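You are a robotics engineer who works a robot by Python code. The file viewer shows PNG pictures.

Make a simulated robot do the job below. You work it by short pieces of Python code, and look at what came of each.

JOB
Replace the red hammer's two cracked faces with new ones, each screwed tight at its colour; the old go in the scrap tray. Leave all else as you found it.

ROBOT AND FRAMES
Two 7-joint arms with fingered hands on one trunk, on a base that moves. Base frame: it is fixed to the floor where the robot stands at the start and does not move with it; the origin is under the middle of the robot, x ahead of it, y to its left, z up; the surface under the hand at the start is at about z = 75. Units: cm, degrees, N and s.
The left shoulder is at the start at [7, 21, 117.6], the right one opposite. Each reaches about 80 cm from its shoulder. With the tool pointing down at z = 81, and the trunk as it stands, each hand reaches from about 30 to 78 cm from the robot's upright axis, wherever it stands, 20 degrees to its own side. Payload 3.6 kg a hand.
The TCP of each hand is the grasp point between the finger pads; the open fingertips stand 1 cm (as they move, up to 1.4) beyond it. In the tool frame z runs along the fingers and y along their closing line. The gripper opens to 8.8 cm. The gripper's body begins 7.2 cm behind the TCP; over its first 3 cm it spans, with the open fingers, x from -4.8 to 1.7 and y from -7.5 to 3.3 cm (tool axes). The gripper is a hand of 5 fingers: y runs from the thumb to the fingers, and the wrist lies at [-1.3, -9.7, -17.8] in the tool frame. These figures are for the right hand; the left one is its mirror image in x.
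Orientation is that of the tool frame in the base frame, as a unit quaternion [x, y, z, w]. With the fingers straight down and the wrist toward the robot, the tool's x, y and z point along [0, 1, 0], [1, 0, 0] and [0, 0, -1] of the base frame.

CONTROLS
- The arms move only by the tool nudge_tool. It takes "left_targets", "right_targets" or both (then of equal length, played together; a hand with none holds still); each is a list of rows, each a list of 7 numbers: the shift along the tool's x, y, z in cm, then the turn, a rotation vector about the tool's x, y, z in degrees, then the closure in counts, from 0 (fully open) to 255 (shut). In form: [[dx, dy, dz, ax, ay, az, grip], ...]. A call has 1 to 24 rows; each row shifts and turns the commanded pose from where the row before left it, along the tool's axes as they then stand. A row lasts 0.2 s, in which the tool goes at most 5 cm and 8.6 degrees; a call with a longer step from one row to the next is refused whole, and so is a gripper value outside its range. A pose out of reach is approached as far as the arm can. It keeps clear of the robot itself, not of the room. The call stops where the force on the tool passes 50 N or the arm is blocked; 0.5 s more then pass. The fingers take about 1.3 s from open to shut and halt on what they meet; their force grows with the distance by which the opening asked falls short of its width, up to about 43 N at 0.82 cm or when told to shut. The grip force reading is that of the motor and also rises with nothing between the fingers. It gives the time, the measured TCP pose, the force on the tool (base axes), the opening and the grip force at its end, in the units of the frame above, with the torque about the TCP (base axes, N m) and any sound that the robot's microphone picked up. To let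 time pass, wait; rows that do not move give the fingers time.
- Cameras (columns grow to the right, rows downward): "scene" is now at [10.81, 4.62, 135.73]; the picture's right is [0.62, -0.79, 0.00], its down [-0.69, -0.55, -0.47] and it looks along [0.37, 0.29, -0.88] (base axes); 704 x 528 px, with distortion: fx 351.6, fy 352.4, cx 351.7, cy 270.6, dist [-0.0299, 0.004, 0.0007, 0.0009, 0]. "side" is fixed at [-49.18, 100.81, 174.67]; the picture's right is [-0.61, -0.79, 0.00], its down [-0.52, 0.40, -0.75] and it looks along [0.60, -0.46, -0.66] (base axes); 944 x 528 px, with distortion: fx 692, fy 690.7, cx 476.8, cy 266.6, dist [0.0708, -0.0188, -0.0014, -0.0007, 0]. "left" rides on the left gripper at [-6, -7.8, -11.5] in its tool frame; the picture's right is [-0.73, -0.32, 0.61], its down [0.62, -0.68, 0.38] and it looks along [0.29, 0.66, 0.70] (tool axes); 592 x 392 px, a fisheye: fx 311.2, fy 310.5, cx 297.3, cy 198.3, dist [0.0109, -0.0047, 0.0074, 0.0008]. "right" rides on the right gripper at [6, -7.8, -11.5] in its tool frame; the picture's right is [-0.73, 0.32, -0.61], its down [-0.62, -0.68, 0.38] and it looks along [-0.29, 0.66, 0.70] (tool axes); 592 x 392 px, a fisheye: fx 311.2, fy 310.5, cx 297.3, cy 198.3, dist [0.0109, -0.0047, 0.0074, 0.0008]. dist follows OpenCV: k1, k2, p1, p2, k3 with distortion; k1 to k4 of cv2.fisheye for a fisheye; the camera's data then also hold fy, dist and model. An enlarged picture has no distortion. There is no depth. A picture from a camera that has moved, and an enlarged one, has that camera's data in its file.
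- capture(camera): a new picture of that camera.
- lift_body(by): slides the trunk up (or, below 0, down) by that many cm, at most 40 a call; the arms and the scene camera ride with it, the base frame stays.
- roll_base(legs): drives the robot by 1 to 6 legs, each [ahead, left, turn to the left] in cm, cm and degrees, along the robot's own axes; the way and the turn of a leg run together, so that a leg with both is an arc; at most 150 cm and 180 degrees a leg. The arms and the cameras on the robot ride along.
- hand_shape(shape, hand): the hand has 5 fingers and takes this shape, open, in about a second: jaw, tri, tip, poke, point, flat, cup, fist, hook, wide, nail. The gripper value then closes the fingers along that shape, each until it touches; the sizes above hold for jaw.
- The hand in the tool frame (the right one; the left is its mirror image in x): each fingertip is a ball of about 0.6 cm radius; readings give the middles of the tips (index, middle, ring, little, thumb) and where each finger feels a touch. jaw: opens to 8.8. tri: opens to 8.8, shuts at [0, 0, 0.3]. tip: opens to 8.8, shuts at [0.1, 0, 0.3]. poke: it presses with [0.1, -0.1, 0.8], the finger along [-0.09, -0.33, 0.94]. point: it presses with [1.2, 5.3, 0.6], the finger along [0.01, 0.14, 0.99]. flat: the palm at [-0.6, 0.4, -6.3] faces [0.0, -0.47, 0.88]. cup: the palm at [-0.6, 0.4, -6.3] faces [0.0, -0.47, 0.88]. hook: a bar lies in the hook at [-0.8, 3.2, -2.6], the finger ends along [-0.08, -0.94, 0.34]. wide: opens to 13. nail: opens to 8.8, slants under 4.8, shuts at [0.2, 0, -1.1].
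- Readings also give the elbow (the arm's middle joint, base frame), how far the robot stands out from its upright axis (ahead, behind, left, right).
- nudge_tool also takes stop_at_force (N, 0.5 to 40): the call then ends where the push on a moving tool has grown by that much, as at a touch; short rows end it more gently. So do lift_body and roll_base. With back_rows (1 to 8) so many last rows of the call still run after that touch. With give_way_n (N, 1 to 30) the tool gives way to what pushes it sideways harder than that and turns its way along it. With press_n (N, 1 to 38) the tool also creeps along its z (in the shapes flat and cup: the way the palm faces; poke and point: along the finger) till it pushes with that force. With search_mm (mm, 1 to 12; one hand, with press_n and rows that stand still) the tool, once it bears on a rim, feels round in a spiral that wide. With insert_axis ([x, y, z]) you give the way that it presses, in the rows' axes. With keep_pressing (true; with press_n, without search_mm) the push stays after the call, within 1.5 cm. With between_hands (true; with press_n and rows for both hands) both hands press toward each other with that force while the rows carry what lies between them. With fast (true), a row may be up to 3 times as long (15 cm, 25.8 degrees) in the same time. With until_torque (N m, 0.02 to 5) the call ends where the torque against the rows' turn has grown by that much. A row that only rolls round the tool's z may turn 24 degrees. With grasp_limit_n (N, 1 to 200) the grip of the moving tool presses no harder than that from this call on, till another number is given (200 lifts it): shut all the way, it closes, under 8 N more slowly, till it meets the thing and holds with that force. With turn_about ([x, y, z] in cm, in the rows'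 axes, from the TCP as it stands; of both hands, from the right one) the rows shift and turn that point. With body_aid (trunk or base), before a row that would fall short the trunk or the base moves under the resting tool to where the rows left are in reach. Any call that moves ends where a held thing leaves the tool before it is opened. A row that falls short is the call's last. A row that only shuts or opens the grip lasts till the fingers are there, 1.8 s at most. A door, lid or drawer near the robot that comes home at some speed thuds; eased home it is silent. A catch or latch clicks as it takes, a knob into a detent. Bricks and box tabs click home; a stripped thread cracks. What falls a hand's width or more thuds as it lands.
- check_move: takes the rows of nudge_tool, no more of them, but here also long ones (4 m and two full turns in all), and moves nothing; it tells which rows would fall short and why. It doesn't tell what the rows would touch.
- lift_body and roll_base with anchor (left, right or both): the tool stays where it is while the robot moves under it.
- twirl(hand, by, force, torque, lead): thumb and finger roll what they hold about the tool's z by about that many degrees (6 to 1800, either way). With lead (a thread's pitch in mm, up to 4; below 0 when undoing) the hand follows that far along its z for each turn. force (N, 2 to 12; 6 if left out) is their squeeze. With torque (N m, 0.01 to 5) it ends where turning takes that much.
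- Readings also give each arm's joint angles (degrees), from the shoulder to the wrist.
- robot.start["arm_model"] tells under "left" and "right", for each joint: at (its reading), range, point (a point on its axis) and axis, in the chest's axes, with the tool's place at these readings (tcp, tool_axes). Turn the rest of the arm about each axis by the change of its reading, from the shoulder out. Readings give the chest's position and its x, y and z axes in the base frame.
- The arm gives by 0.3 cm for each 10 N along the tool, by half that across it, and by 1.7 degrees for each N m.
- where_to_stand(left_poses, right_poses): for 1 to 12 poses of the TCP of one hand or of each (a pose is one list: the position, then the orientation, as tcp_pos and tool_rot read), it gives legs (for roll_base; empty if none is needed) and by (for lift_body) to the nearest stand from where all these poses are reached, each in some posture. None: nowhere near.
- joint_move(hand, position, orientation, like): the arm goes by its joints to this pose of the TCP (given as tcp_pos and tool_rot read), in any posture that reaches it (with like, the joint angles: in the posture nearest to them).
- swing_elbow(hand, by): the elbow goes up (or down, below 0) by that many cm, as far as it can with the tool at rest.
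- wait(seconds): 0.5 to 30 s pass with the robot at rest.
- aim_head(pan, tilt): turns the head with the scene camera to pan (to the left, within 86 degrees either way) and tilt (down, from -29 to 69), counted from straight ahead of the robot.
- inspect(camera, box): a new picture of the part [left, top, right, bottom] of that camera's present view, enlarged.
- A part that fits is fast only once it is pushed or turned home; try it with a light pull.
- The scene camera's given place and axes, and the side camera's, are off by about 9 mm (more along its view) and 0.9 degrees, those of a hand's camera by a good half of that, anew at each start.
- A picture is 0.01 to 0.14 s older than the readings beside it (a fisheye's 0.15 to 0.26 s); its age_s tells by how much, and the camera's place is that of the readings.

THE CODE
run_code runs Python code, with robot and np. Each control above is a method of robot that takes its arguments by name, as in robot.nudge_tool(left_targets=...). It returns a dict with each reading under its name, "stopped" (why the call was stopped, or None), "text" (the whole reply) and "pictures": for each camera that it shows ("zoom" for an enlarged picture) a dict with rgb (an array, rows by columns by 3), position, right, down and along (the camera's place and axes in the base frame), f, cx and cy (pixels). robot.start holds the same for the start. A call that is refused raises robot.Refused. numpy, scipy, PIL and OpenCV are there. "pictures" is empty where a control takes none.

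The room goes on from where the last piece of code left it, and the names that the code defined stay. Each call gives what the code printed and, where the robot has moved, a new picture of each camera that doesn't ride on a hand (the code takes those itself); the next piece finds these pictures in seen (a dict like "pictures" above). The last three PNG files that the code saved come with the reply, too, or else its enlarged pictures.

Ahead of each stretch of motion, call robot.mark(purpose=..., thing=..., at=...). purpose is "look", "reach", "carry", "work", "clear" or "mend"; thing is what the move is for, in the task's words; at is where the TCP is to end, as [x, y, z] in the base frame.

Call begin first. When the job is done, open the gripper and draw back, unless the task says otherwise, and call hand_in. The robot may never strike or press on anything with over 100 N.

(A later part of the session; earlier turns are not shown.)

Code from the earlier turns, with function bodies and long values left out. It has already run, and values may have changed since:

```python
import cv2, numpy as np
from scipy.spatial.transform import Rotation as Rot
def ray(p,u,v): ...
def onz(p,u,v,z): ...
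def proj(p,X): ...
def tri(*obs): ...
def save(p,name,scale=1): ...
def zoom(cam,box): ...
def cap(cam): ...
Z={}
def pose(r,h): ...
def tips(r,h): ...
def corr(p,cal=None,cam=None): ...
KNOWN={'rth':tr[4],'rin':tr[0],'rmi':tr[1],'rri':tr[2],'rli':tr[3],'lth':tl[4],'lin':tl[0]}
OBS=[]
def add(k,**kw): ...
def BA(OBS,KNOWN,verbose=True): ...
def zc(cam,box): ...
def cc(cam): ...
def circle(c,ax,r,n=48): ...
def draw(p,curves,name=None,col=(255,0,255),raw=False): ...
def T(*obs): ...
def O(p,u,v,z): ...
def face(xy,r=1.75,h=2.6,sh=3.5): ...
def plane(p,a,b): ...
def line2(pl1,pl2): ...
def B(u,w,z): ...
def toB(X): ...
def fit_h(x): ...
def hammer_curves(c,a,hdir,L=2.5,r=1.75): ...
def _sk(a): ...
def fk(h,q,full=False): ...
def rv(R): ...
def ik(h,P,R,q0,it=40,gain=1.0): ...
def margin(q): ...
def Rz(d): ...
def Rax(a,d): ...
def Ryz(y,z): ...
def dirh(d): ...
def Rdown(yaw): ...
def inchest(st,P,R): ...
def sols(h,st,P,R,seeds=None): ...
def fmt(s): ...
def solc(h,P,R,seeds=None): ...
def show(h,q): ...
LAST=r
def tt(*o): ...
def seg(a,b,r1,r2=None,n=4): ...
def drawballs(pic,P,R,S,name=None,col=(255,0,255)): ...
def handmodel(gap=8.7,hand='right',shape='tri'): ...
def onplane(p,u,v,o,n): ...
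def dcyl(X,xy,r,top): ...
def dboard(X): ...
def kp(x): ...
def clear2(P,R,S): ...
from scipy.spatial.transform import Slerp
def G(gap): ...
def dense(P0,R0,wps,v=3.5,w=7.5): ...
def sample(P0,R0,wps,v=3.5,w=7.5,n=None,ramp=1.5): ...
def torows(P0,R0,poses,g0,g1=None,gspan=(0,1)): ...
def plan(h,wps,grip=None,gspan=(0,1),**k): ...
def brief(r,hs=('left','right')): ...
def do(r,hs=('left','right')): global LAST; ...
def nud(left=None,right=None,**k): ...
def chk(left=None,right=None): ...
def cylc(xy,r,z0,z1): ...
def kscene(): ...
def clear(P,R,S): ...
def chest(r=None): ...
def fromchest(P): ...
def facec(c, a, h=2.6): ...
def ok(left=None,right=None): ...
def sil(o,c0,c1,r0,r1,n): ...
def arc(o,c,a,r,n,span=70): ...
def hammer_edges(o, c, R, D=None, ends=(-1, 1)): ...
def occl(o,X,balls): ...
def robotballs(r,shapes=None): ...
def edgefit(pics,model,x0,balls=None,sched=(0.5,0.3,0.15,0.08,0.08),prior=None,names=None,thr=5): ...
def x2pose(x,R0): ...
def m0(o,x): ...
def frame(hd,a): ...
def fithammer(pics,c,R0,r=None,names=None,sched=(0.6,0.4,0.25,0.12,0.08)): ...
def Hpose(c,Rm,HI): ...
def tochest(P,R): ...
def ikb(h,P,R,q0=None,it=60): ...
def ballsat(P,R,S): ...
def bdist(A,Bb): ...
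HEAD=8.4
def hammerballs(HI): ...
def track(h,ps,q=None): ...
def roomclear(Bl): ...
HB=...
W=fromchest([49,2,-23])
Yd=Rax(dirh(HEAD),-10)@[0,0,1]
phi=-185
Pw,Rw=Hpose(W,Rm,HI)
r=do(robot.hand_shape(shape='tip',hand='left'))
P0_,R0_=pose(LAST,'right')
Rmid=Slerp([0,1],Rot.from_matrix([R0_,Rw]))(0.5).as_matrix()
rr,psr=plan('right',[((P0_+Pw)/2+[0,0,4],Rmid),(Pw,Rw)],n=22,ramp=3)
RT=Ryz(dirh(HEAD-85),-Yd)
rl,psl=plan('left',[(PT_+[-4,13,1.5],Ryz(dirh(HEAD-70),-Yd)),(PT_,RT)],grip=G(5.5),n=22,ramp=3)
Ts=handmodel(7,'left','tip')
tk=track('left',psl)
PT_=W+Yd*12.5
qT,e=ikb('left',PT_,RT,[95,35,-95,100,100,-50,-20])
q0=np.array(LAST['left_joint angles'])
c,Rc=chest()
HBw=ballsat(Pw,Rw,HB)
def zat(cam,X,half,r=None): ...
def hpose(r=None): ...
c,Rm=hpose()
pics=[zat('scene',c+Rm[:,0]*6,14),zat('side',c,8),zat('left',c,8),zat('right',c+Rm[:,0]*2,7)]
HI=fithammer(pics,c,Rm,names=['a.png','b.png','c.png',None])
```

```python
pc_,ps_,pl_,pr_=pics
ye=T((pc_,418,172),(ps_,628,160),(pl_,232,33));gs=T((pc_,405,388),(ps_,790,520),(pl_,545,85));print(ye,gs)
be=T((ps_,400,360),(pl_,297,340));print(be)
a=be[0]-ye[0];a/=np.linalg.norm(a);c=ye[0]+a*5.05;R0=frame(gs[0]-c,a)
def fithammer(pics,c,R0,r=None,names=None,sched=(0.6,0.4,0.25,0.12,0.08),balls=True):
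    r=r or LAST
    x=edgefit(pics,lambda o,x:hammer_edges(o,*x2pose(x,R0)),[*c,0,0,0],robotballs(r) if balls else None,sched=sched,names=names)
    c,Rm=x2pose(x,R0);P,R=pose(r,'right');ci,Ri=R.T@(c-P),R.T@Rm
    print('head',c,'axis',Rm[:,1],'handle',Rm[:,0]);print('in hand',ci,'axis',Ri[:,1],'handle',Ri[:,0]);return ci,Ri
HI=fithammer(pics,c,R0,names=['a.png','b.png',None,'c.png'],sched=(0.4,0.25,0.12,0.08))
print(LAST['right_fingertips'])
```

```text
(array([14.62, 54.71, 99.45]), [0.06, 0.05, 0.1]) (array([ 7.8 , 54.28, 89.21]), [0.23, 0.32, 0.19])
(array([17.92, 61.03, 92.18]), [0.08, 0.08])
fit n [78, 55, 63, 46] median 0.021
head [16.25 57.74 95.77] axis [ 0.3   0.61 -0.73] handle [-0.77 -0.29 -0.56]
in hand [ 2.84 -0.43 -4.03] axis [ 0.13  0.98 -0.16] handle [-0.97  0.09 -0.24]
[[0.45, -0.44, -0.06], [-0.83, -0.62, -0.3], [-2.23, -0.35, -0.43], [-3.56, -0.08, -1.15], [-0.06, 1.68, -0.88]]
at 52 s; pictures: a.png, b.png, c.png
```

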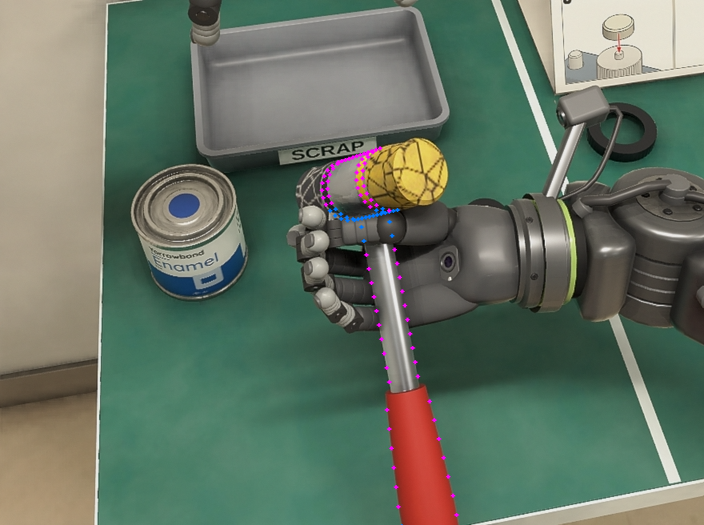

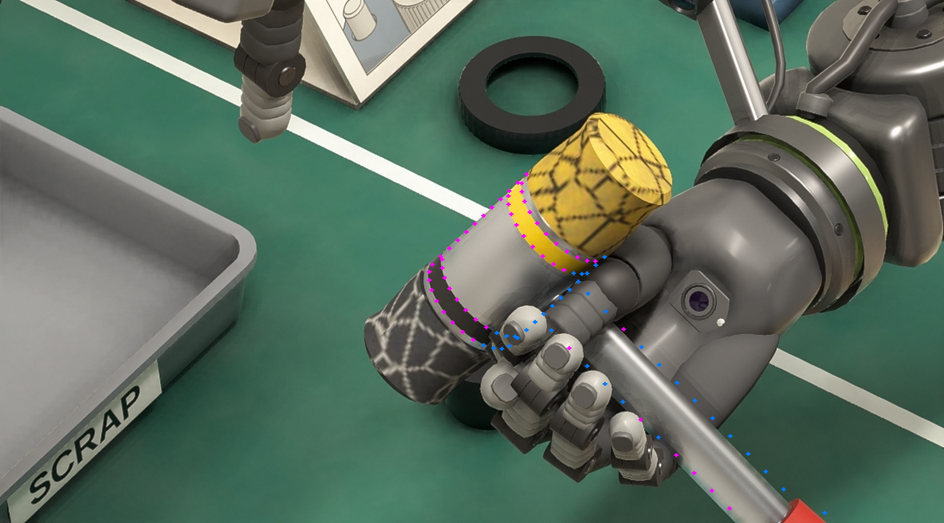

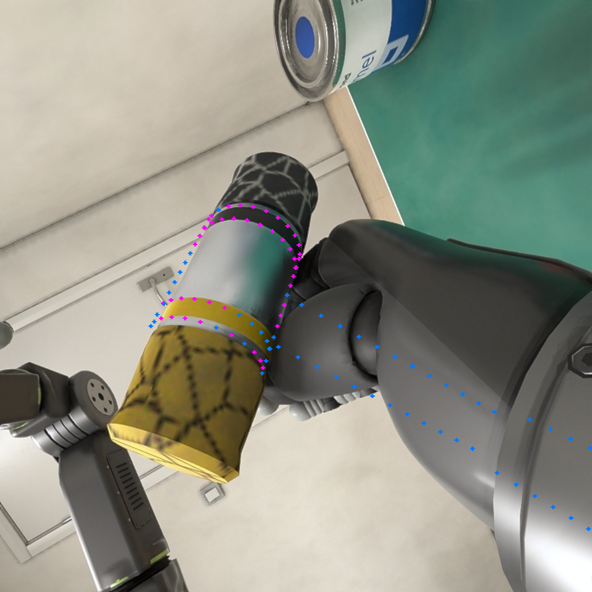

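```python
def fistmodel():
    S=seg([0.3,-2.2,-7],[0.3,-1.7,-4.3],1.5,1.1)+seg([0.3,-1.7,-4.3],[0.1,0.2,-2.0],1.0,0.9)+seg([0.1,0.2,-2.0],[-0.06,1.68,-0.88],0.9,0.65)
    for x,t in zip((0.5,-0.95,-2.4,-3.8),LAST['right_fingertips'][:4]):
        S+=seg([x,2.4,-6.4],[x,2.7,-3.1],1.0)+seg([x,2.7,-3.1],t,0.95,0.65,5)
    return np.vstack([S,handmodel(0,'right','jaw')[48:]])
Hs=fistmodel();HB=np.vstack([Hs,hammerballs(HI)])
drawballs(pics[1],*pose(LAST,'right'),Hs,'a.png')
Ts=handmodel(4.4,'left','tip')
for phi in(-170,-180,-190,-200):
    W=B(21,14,80.05);Rm=frame(dirh(HEAD+phi),np.array([0,0,-1.]));P,R=Hpose(W,Rm,HI)
    q,e=ikb('right',P,R);print(phi,show('right',q),round(e,2),roomclear(ballsat(P,R,Hs)))
    print('    clear',[(yaw,float(round(bdist(ballsat(P,R,Hs),ballsat(W+[0,0,4.3],Rdown(HEAD+yaw),Ts)),1))) for yaw in range(-120,21,20)])
for yaw in range(-120,21,20): print(yaw,show('left',ikb('left',W+[0,0,4.3],Rdown(HEAD+yaw))[0]))
```

```text
-170 [   51    31   -91    82   -46    30   -83] m 51 el    28   -35   -17 0.0 [ 1.19 10.07  7.31 15.41]
    clear [(-120, 0.6), (-100, 0.9), (-80, 1.5), (-60, 2.2), (-40, 1.6), (-20, 1.2), (0, 0.9), (20, 0.7)]
-180 [   54    32   -97    87   -42    15   -79] m 50 el    29   -35   -17 0.0 [ 1.19  9.35  8.36 17.13]
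    clear [(-120, 0.7), (-100, 1.2), (-80, 1.9), (-60, 1.9), (-40, 1.4), (-20, 1.0), (0, 0.9), (20, 0.7)]
-190 [   57    32  -103    92   -29    -1   -86] m 44 el    30   -35   -16 0.0 [ 1.19  8.72  9.58 16.41]
    clear [(-120, 0.9), (-100, 1.5), (-80, 2.2), (-60, 1.6), (-40, 1.2), (-20, 0.9), (0, 0.7), (20, 0.6)]
-200 [   52    31  -100    95   -17   -13   -96] m 47 el    29   -34   -17 0.0 [ 1.19  8.2  10.89 15.63]
    clear [(-120, 1.2), (-100, 1.9), (-80, 1.9), (-60, 1.4), (-40, 1.0), (-20, 0.9), (0, 0.7), (20, 0.7)]
-120 [   77    22   -98    73   120   -63   -81] m 18 el    35    29    -7
-100 [   71    28   -90    84   104   -54   -55] m 27 el    34    33    -9
-80 [   69    33   -90    94    86   -45   -24] m 36 el    32    35   -10
-60 [   69    34   -92   101    62   -44    13] m 37 el    32    36   -10
-40 [   70    33   -95   107    42   -52    48] m 29 el    32    35   -10
-20 [   78    28  -106   109    34   -61    80] m 20 el    34    33    -6
0 [   92    16  -122   107    41   -67   112] m 14 el    37    27    -0
20 [  100     4  -131   103    56   -70   133] m 11 el    37    21     3
at 52 s; pictures: a.png
```

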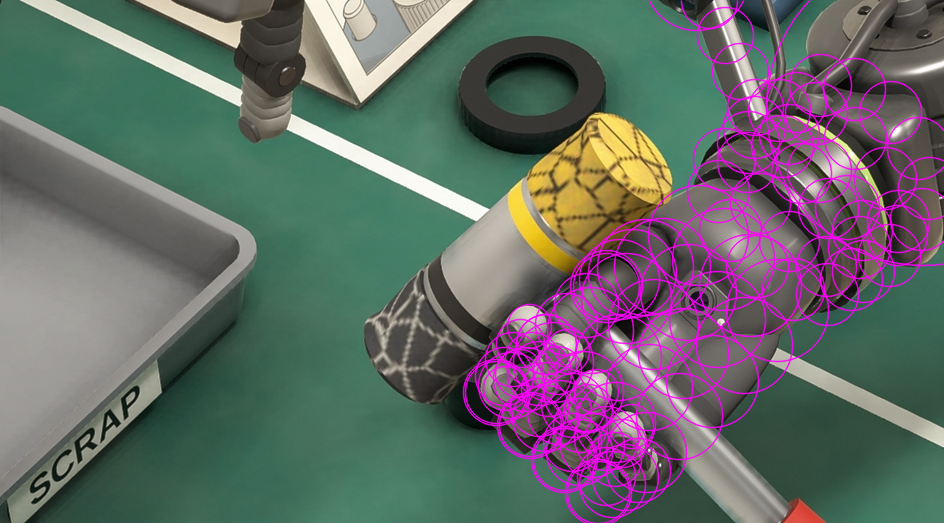

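```python
W=B(21,15,80.05);Rm=frame(dirh(HEAD-172),np.array([0,0,-1.]));Pw,Rw=Hpose(W,Rm,HI)
rr,psr=plan('right',[(Pw+[0,0,1.8],Rw)],n=14,ramp=3)
RT=Rdown(HEAD-75)
rl,psl=plan('left',[(W+[0,0,13],RT)],grip=G(5.4),n=14,ramp=3)
print(np.min([roomclear(ballsat(*a,HB)) for a in psr],0),min(bdist(ballsat(*a,HB),ballsat(*b,handmodel(7,'left','tip'))) for a,b in zip(psr,psl)))
if ok(left=rl,right=rr):
    robot.mark(purpose='carry',thing='red hammer',at=list(map(float,Pw)))
    nud(left=rl,right=rr)
    c,Rm=hpose()
    pics=[zat('scene',c+Rm[:,0]*6,14),zat('side',c,8),zat('left',c,8),zat('right',c+Rm[:,0]*2,7)]
    HI=fithammer(pics,c,Rm,names=['a.png','b.png','c.png',None])
```

```text
[ 0.85  9.17  7.51 14.1 ] 5.207055102636402
t 56.5 stopped: None
  left [18.9, 57.48, 92.99] F [0.7, 0.0, -0.2] T [0.01, 0.0, -0.02] gap 5.75 gf 0.0 q [83.4, 34.6, -93.7, 100.0, 90.6, -47.0, -12.3] el [-2.2, 89.82, 114.66]
  right [15.56, 61.62, 82.55] F [0.7, 0.0, -5.4] T [0.33, -0.3, -0.01] gap 0.0 gf 42.9 q [58.6, 31.9, -98.1, 85.3, -37.1, 25.0, -84.0] el [4.84, 19.13, 103.4]
   > right_touch: [-, -, -, [-4.22, 1.05, -5.75], [0.63, -1.48, -4.5]]
   > left joints allow a turn about the tool's z of: [70.0, -160.0]
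   > right joints allow a turn about the tool's z of: [60.0, -150.0]
   > robot x, y, heading: [-30.27, 49.03, 8.5]
fit n [56, 34, 17, 64] median 0.012
head [18.61 57.65 81.91] axis [ 0.01  0.02 -1.  ] handle [-0.96 -0.28 -0.02]
in hand [ 2.83 -0.43 -4.16] axis [ 0.15  0.98 -0.15] handle [-0.97  0.11 -0.24]
at 57 s; pictures: scene, side, a.png, b.png, c.png
```

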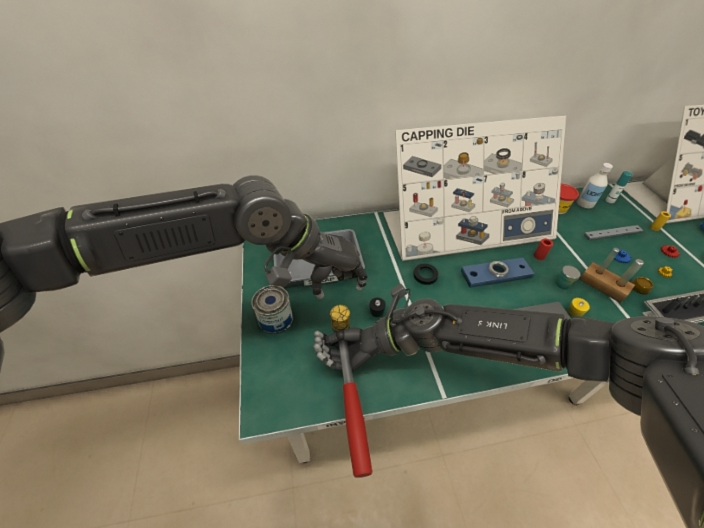

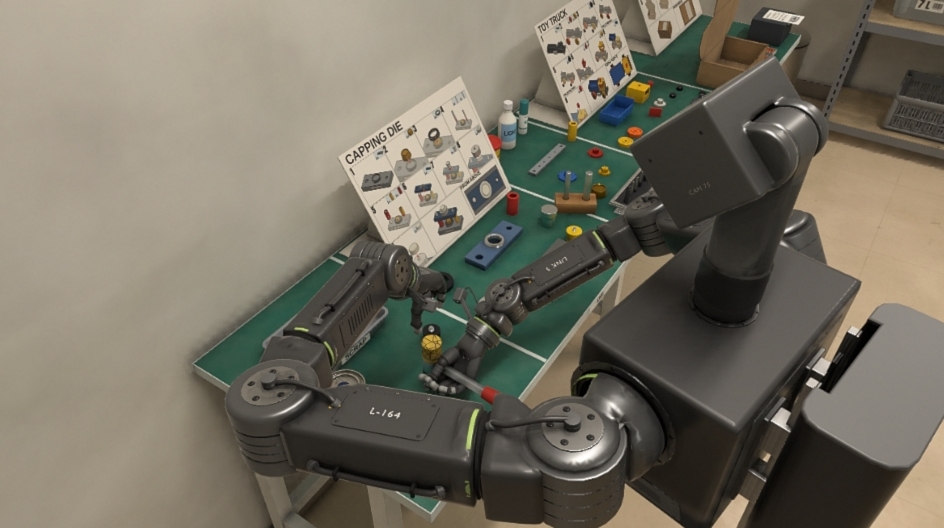

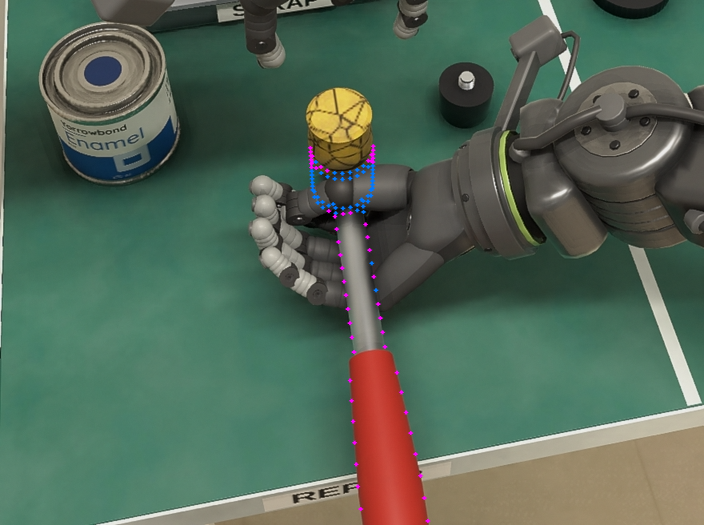

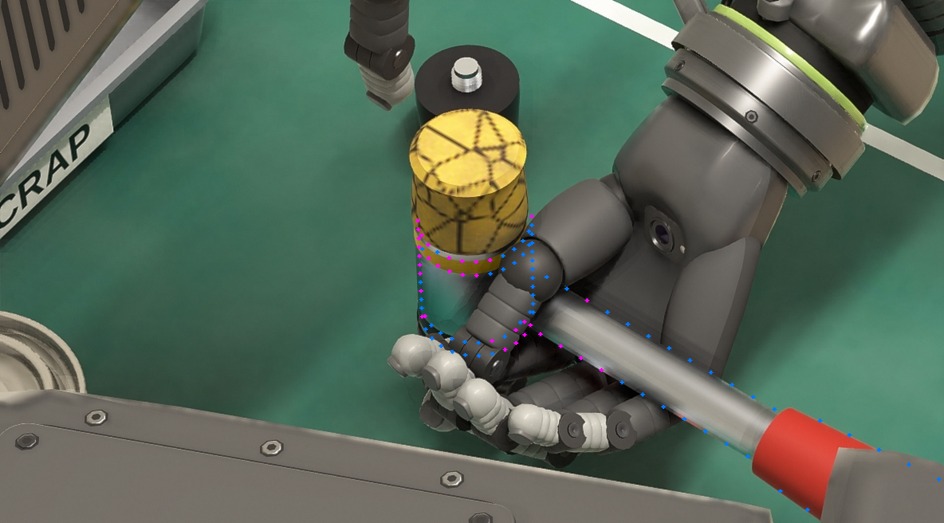

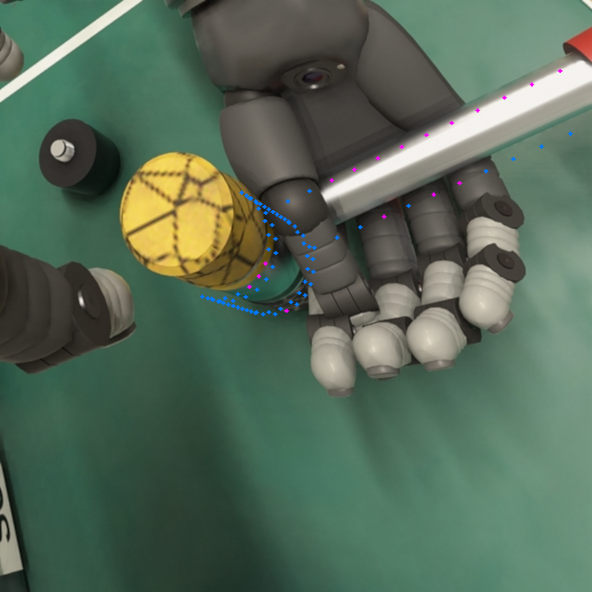

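```python
P,R=pose(LAST,'right')
robot.mark(purpose='carry',thing='red hammer',at=list(map(float,P+[0,0,-1.9])))
rr=torows(P,R,[(P+[0,0,-d],R) for d in(0.5,1.0,1.4,1.65,1.85,2.0,2.15,2.3,2.45)],255)
r=nud(right=rr,stop_at_force=7)
c,Rm=hpose()
pics=[zat('scene',c+[0,0,3],13),zat('side',c+[0,0,3],10),zc('left',[200,100,592,392]),zat('right',c+[0,0,3],12)]
save(pics[0],'a.png');save(pics[1],'b.png');save(pics[2],'c.png')
```

```text
t 58.7 stopped: stopped in row 8 (right hand): the force on the tool changed by as much as was asked; the commanded pose now lies on the row's line, as far along as the tool got
  right [15.6, 61.58, 80.58] F [0.3, -0.1, -1.4] T [0.23, -0.36, -0.01] gap 0.0 gf 43.1 q [56.2, 30.4, -97.2, 81.8, -37.4, 25.9, -85.9] el [4.34, 19.85, 101.94]
   > right_touch: [-, -, -, [-4.19, 1.11, -5.78], [0.47, -1.34, -4.52]]
   > right joints allow a turn about the tool's z of: [50.0, -60.0]
   > robot x, y, heading: [-30.27, 49.03, 8.5]
   > stopped in row 8 (right hand): the force on the tool changed by as much as was asked; the commanded pose now lies on the row's line, as far along as the tool got
at 59 s; pictures: scene, side, a.png, b.png, c.png
```

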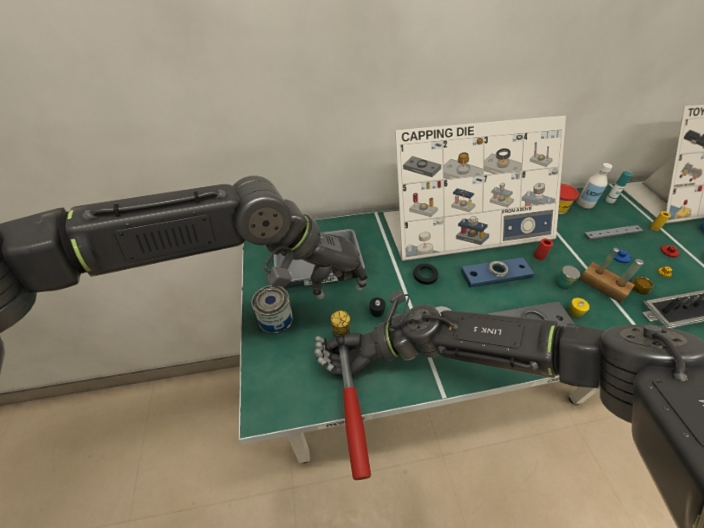

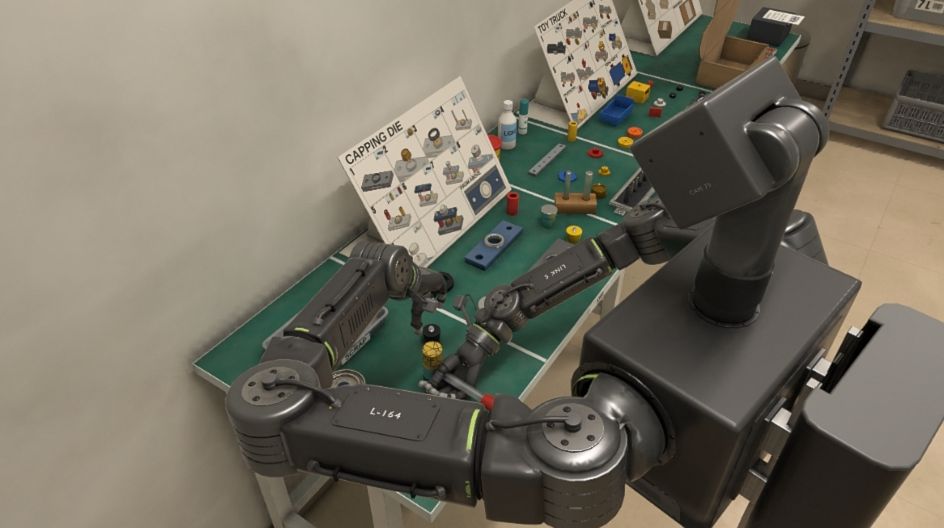

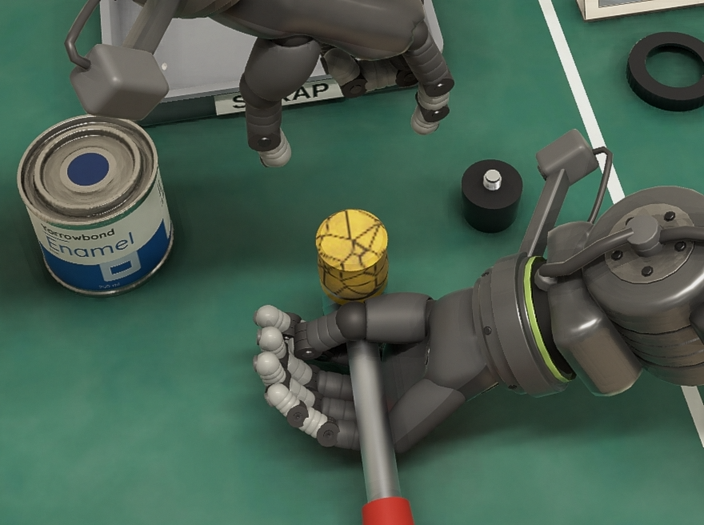

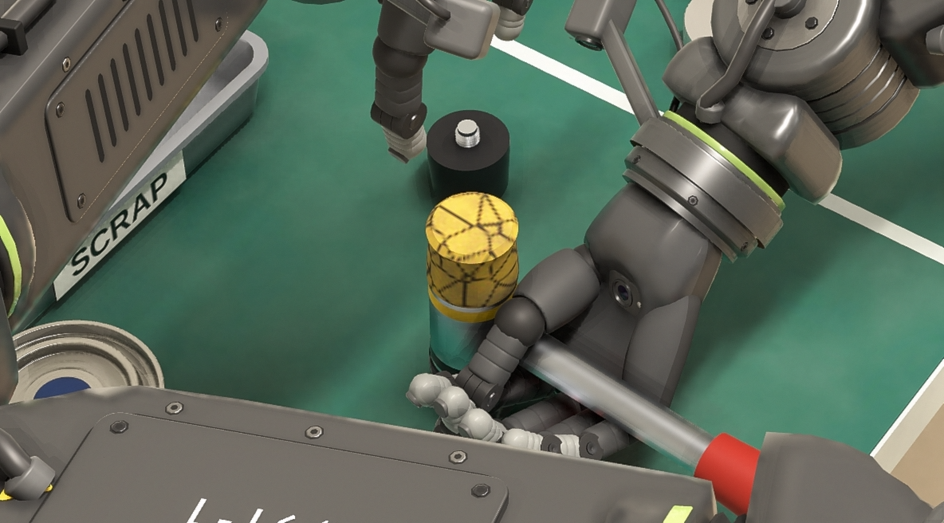

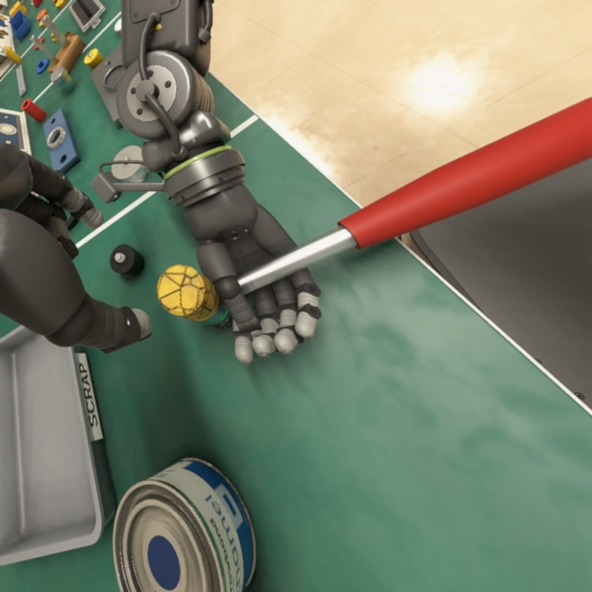

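```python
Z['c16'],Z['s16'],Z['l16'],Z['r16']=pics
Z['l17']=zc('left',[235,170,385,320]);Z['l18']=zc('left',[200,80,320,200])
save(Z['l17'],'a.png');save(Z['l18'],'b.png');save(Z['r16'],'c.png')
```

```text
at 59 s; pictures: a.png, b.png, c.png
```

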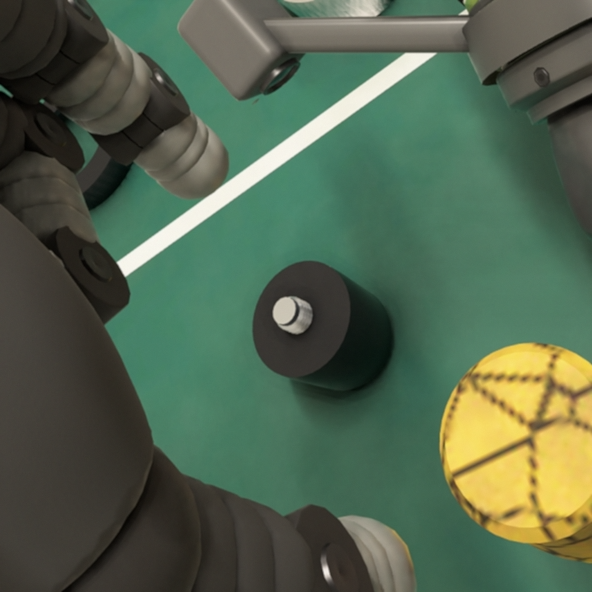

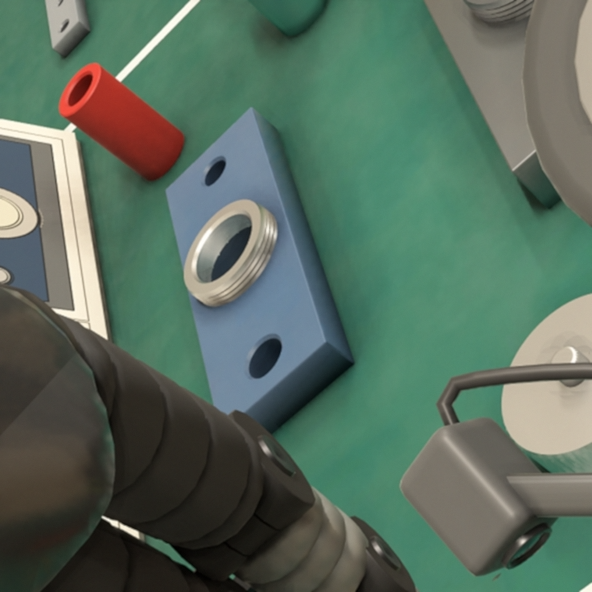

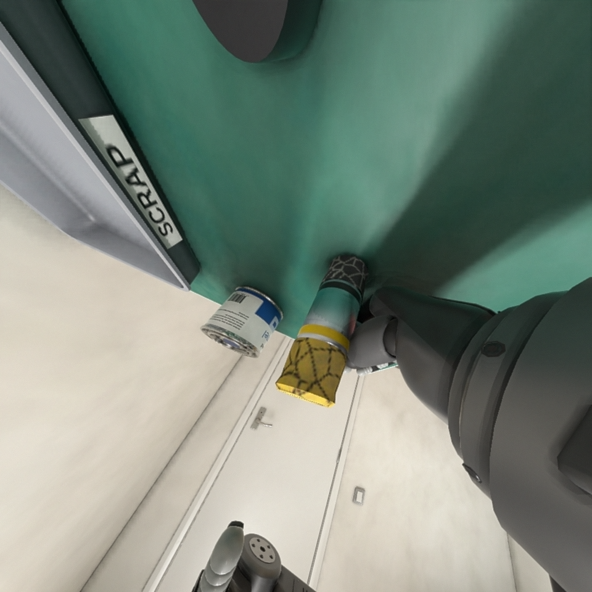

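```python
tl=tips(LAST,'left');tr=tips(LAST,'right');KNOWN.update(lth2=tl[4],lin2=tl[0],rin2=tr[0])
add('c16',ytop=(351.5,239),pk=(493,176),can=(88,168),lth2=(276,155),lin2=(426,124),rin2=(268,317),ring=(673,68))
add('s16',ytop=(472.5,228),pk=(467,127),lth2=(409,147),rin2=(424,389))
add('l16',ytop=(180,290),can=(163,563),rin2=(244,352))
add('l17',pk=(285,311),lin2=(193,163))
add('l18',u1=(265,357),u2=(215,171),rtube=(80,91),knob=(565,358))
add('r16',ytop=(305,395),ltr=(79,120),lbr=(113,115),ltl=(165,250))
add('c11',can=(153,113),ltl=(276,39),ltr=(403,24),lbr=(404,44))
add('r12',can=(406,40),ltl=(478,73))
PT=BA(OBS,KNOWN);print(PT['ytop'],PT['pk'],PT['can'],PT['ystud'])
c,Rm=hpose();HI=fithammer(pics,c,Rm,names=['a.png',None,'b.png','c.png'],sched=(0.25,0.12,0.08))
```

```text
rms 0.9129121408466728 [('right', 'rth', np.float64(2.4)), ('left', 'lbr', np.float64(2.3)), ('left', 'ltl', np.float64(3.1)), ('left', 'lth', np.float64(2.9))]
{'scene': array([ 0.68,  0.  , -1.05, -0.18,  0.09,  0.37]), 'side': array([ 0.47, -0.01, -0.58, -0.35,  0.01, -0.09]), 'left': array([-0.06, -0.17, -0.22, -0.22,  0.46, -0.01]), 'right': array([ 0.18,  0.63, -0.05, -0.15, -0.43, -0.39])}
[18.4  57.59 85.25] [28.14 51.34 78.64] [23.13 72.71 81.99] [34.09  7.98 78.31]
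fit n [42, 30, 70, 65] median 0.029
head [18.66 57.66 80.22] axis [ 0.03  0.02 -1.  ] handle [-0.96 -0.29 -0.04]
in hand [ 2.82 -0.64 -4.06] axis [ 0.16  0.98 -0.13] handle [-0.96  0.13 -0.25]
at 59 s; pictures: a.png, b.png, c.png
```

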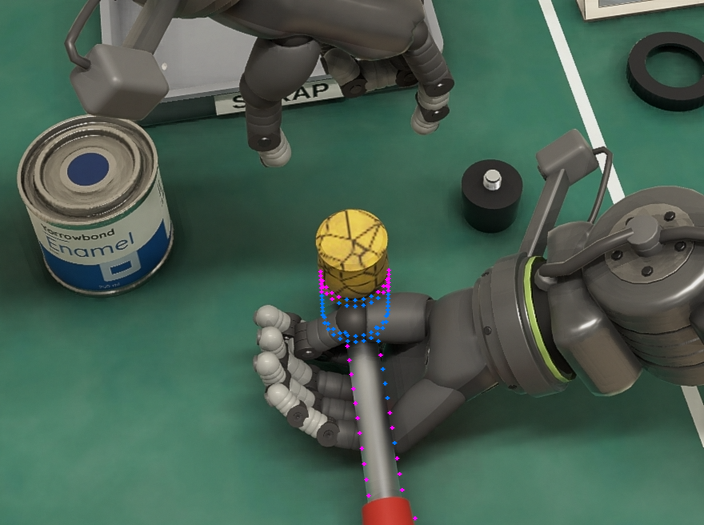

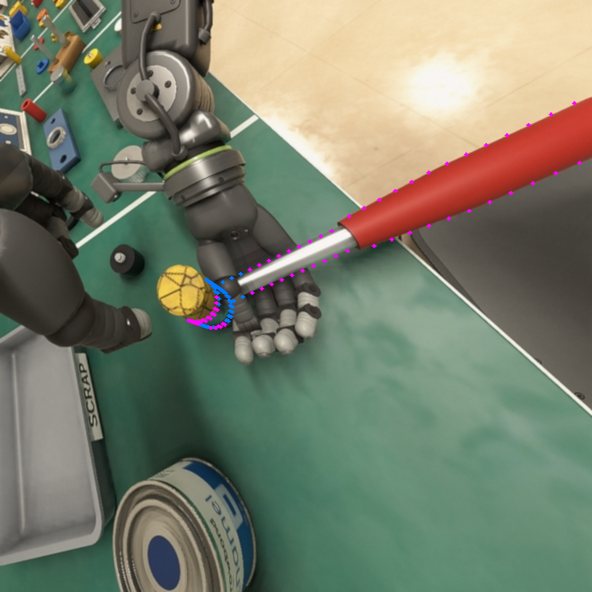

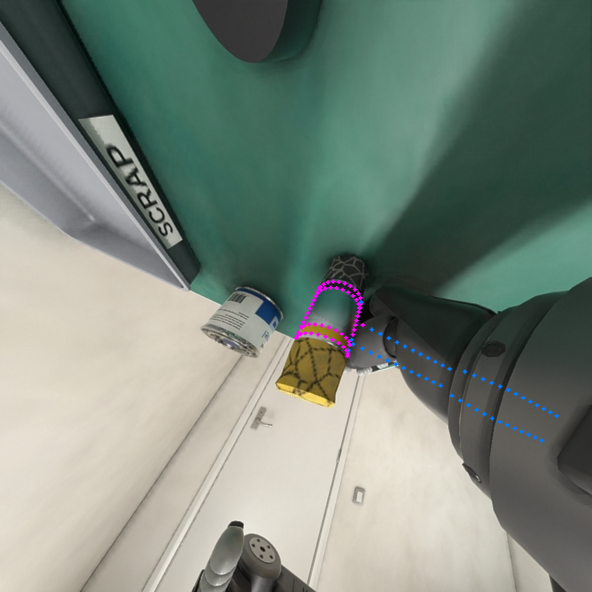

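```python
ax=np.array([0.02,0.01,-1]);RT=Ryz(dirh(HEAD-80),ax);PTg=np.array([18.5,57.62,84.4])
robot.mark(purpose='reach',thing='cracked yellow face',at=list(map(float,PTg)))
rl,psl=plan('left',[(PTg+[0,0,3.5],RT),(PTg,RT)],grip=G(4.4),v=1.8)
if ok(left=rl):
    nud(left=rl)
    print(LAST['left_fingertips'],tips(LAST,'left')[[0,4]])
    r=nud(left=[[0,0,0,0,0,0,255]],grasp_limit_n=25)
    print(LAST['left_fingertips']);brief(r,['right'])
    save(zat('scene',PTg,8),'a.png');save(zat('left',PTg,5),'b.png');save(zat('right',PTg,5),'c.png')
```

```text
t 60.8 stopped: None
  left [18.58, 57.7, 84.34] F [1.0, -0.3, 1.3] T [-0.01, -0.02, -0.01] gap 4.43 gf 0.0 q [75.0, 32.1, -97.0, 93.4, 89.0, -41.1, -23.5] el [-2.31, 88.62, 110.17]
   > right_touch: [-, -, -, [-4.23, 1.08, -5.71], [0.52, -1.36, -4.5]]
   > left joints allow a turn about the tool's z of: [80.0, -170.0]
   > robot x, y, heading: [-30.27, 49.03, 8.5]
[[-0.01, 2.77, 0.38], [0.66, -0.33, -4.06], [2.08, -0.64, -4.56], [2.96, -0.71, -5.19], [0.01, -3.0, 0.26]] [[19.46 55.08 83.93]
 [17.63 60.55 84.11]]
t 62.0 stopped: None
  left [18.62, 57.71, 84.32] F [0.9, 0.0, 0.6] T [0.03, 0.03, -0.03] gap 2.62 gf 24.7 q [74.9, 32.1, -97.0, 93.4, 89.0, -41.1, -23.5] el [-2.31, 88.62, 110.17]
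   > left_mean force: [0.47, 0.12, -0.18]
   > left_touch: [[0.05, 1.63, 0.23], -, -, -, [-0.04, -1.84, 0.21]]
   > right_mean force: [-0.59, -0.37, -1.5]
   > right_touch: [-, -, -, [-4.18, 1.03, -5.77], [0.49, -1.31, -4.48]]
   > left joints allow a turn about the tool's z of: [80.0, -170.0]
   > robot x, y, heading: [-30.27, 49.03, 8.5]
[[-0.01, 1.91, 0.31], [0.7, -0.19, -4.27], [2.1, -0.64, -4.88], [3.02, -0.69, -5.4], [0.06, -2.06, 0.19]]
t 62.0 stopped: None
  right [15.48, 61.71, 80.53] F [-1.0, -1.2, -2.4] T [0.18, -0.36, -0.02] gap 0.0 gf 42.5 q [56.2, 30.4, -97.1, 82.0, -37.4, 25.7, -85.9] el [4.6, 19.96, 101.89]
   > left_mean force: [0.47, 0.12, -0.18]
   > left_touch: [[0.05, 1.63, 0.23], -, -, -, [-0.04, -1.84, 0.21]]
   > right_mean force: [-0.59, -0.37, -1.5]
   > right_touch: [-, -, -, [-4.18, 1.03, -5.77], [0.49, -1.31, -4.48]]
   > left joints allow a turn about the tool's z of: [80.0, -170.0]
   > robot x, y, heading: [-30.27, 49.03, 8.5]
at 62 s; pictures: scene, side, a.png, b.png, c.png
```

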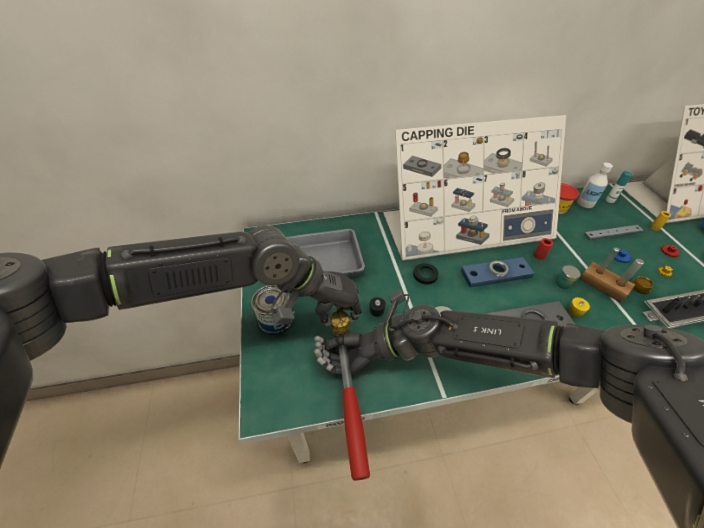

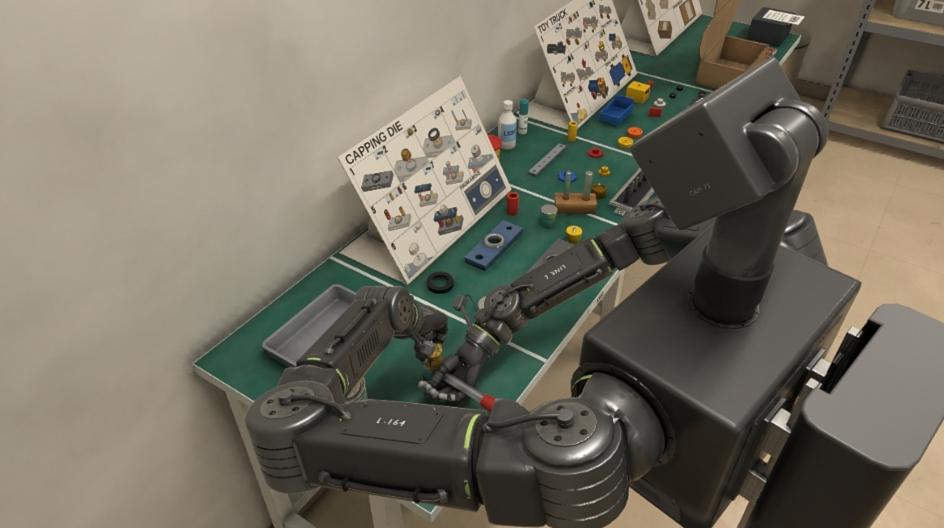

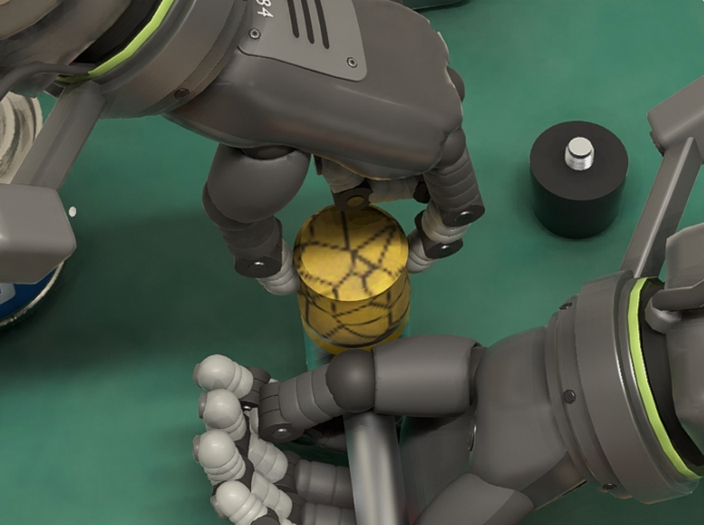

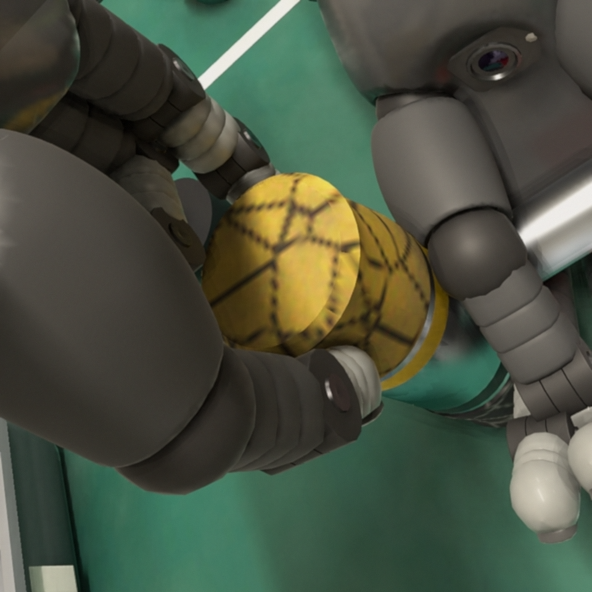

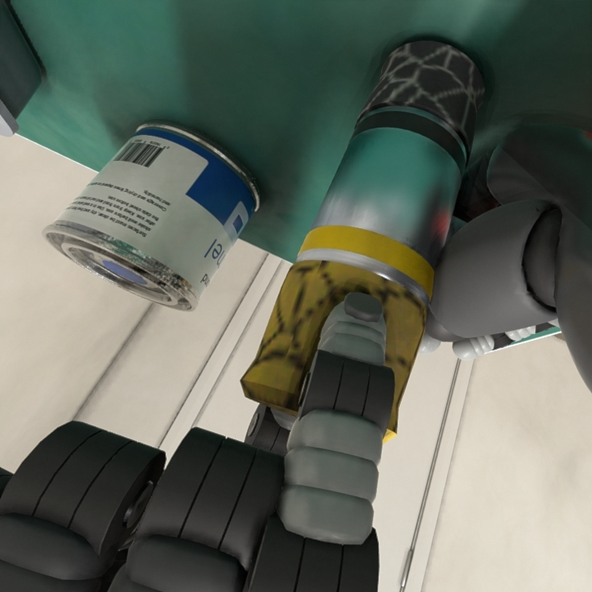

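```python
robot.mark(purpose='work',thing='cracked yellow face',at=LAST['left_tcp_pos'])
R_before=pose(LAST,'left')[1]
r=nud(left=[[0,0,0,0,0,-3,255]]*10,until_torque=0.25);brief(r,['right'])
print(np.degrees(rv(R_before.T@pose(LAST,'left')[1])),r['left_fingertips'])
save(zat('scene',PTg,8),'a.png');save(zat('left',PTg,5),'b.png')
```

```text
t 64.5 stopped: stopped in row 8 (left hand): the torque grew by the amount asked; the commanded pose is now the measured one
  left [18.53, 57.7, 84.34] F [0.9, 1.9, -0.6] T [0.08, 0.03, -0.27] gap 2.3 gf 25.8 q [74.0, 33.7, -97.8, 100.9, 63.2, -40.4, 14.6] el [-2.8, 89.39, 109.82]
   > left_touch: [[-0.11, 1.6, 0.44], -, -, -, [0.42, -1.77, 0.26]]
   > right_touch: [[1.41, 1.49, -4.01], -, -, [-4.23, 1.11, -5.85], [0.51, -1.42, -4.4]]
   > left joints allow a turn about the tool's z of: [100.0, -150.0]
   > robot x, y, heading: [-30.27, 49.03, 8.5]
   > stopped in row 8 (left hand): the torque grew by the amount asked; the commanded pose is now the measured one
t 64.5 stopped: stopped in row 8 (left hand): the torque grew by the amount asked; the commanded pose is now the measured one
  right [15.6, 61.59, 80.57] F [-0.5, -1.8, -4.3] T [0.32, -0.36, 0.2] gap 0.0 gf 42.9 q [56.1, 30.1, -97.0, 81.1, -37.5, 27.1, -86.7] el [4.57, 20.13, 102.31]
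   > left_touch: [[-0.11, 1.6, 0.44], -, -, -, [0.42, -1.77, 0.26]]
   > right_touch: [[1.41, 1.49, -4.01], -, -, [-4.23, 1.11, -5.85], [0.51, -1.42, -4.4]]
   > left joints allow a turn about the tool's z of: [100.0, -150.0]
   > robot x, y, heading: [-30.27, 49.03, 8.5]
   > stopped in row 8 (left hand): the torque grew by the amount asked; the commanded pose is now the measured one
[ -0.01  -0.22 -19.17] [[-0.16, 1.77, 0.33], [0.63, -0.12, -4.89], [2.06, -0.4, -5.5], [3.12, -0.46, -5.96], [0.51, -2.09, 0.21]]
at 64 s; pictures: scene, side, a.png, b.png
```

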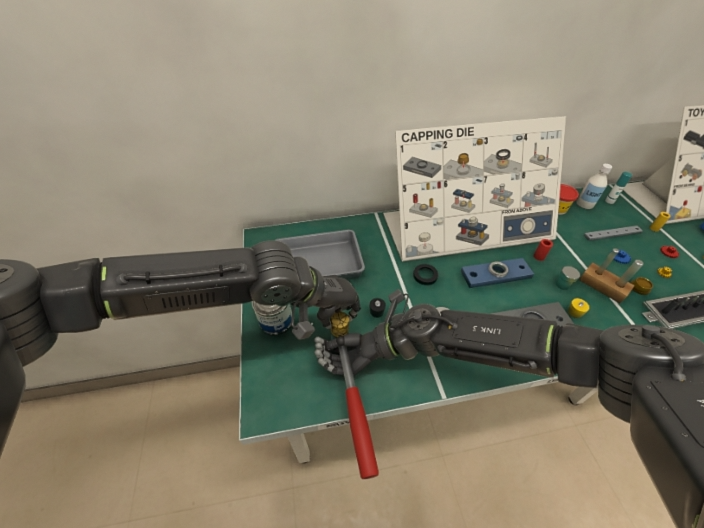

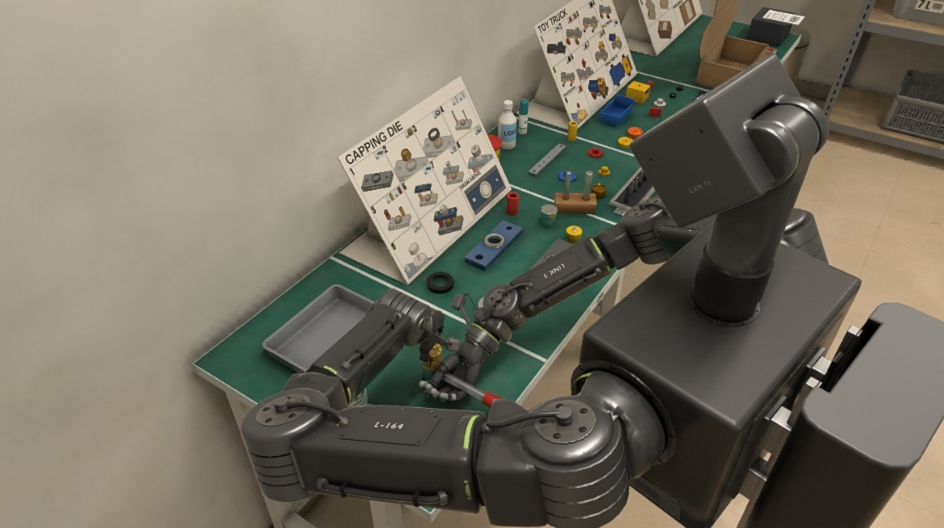

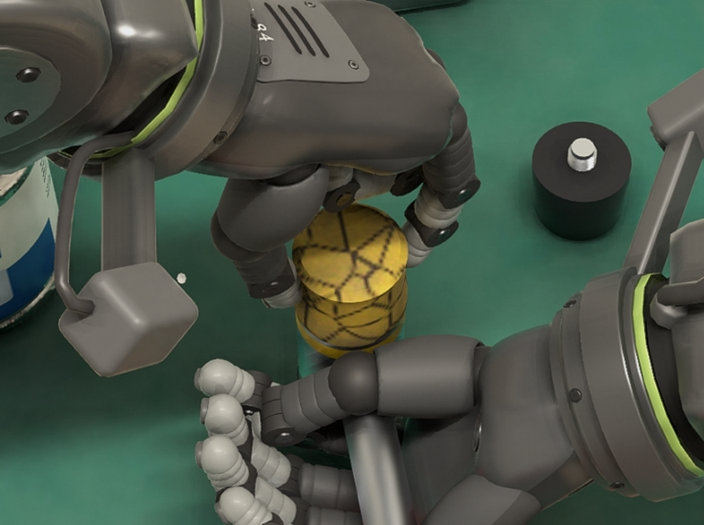

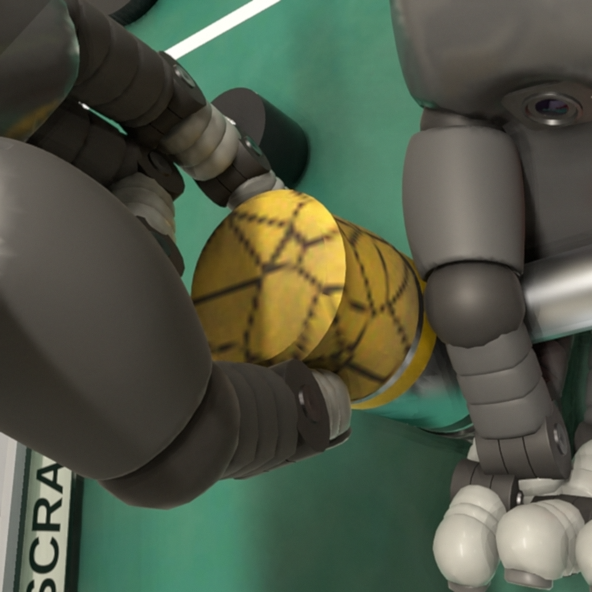

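```python
r=nud(left=[[0,0,0,0,0,0,255]]+[[0,0,0,0,0,-3,255]]*8,until_torque=0.17,grasp_limit_n=40);brief(r,['right'])
print(np.degrees(rv(R_before.T@pose(LAST,'left')[1])),r['left_fingertips'])
save(zat('scene',PTg,8),'a.png');save(zat('left',PTg,5),'b.png')
```

```text
t 67.3 stopped: None
  left [18.31, 57.63, 84.31] F [-3.1, 1.1, -1.2] T [0.06, 0.1, 0.03] gap 2.98 gf 40.4 q [66.8, 32.6, -91.4, 106.8, 38.6, -56.0, 49.7] el [-3.58, 88.94, 107.31]
   > left_touch: [[0.18, 2.58, 0.08], -, -, -, [-0.52, -0.84, 0.02]]
   > right_touch: [-, -, -, [-4.2, 1.07, -5.84], [0.67, -1.34, -5.13]]
   > left joints allow a turn about the tool's z of: [120.0, -130.0]
   > robot x, y, heading: [-30.27, 49.03, 8.5]
t 67.3 stopped: None
  right [15.69, 61.64, 80.8] F [3.4, -1.3, -2.5] T [0.21, -0.33, 0.09] gap 0.0 gf 43.7 q [56.3, 30.0, -97.1, 81.0, -37.4, 26.8, -86.2] el [4.57, 20.13, 102.31]
   > left_touch: [[0.18, 2.58, 0.08], -, -, -, [-0.52, -0.84, 0.02]]
   > right_touch: [-, -, -, [-4.2, 1.07, -5.84], [0.67, -1.34, -5.13]]
   > left joints allow a turn about the tool's z of: [120.0, -130.0]
   > robot x, y, heading: [-30.27, 49.03, 8.5]
[  0.04  -0.42 -43.48] [[0.12, 2.78, 0.18], [0.63, -0.12, -4.89], [2.06, -0.4, -5.5], [3.12, -0.46, -5.96], [-0.41, -1.06, 0.03]]
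at 67 s; pictures: scene, side, a.png, b.png
```

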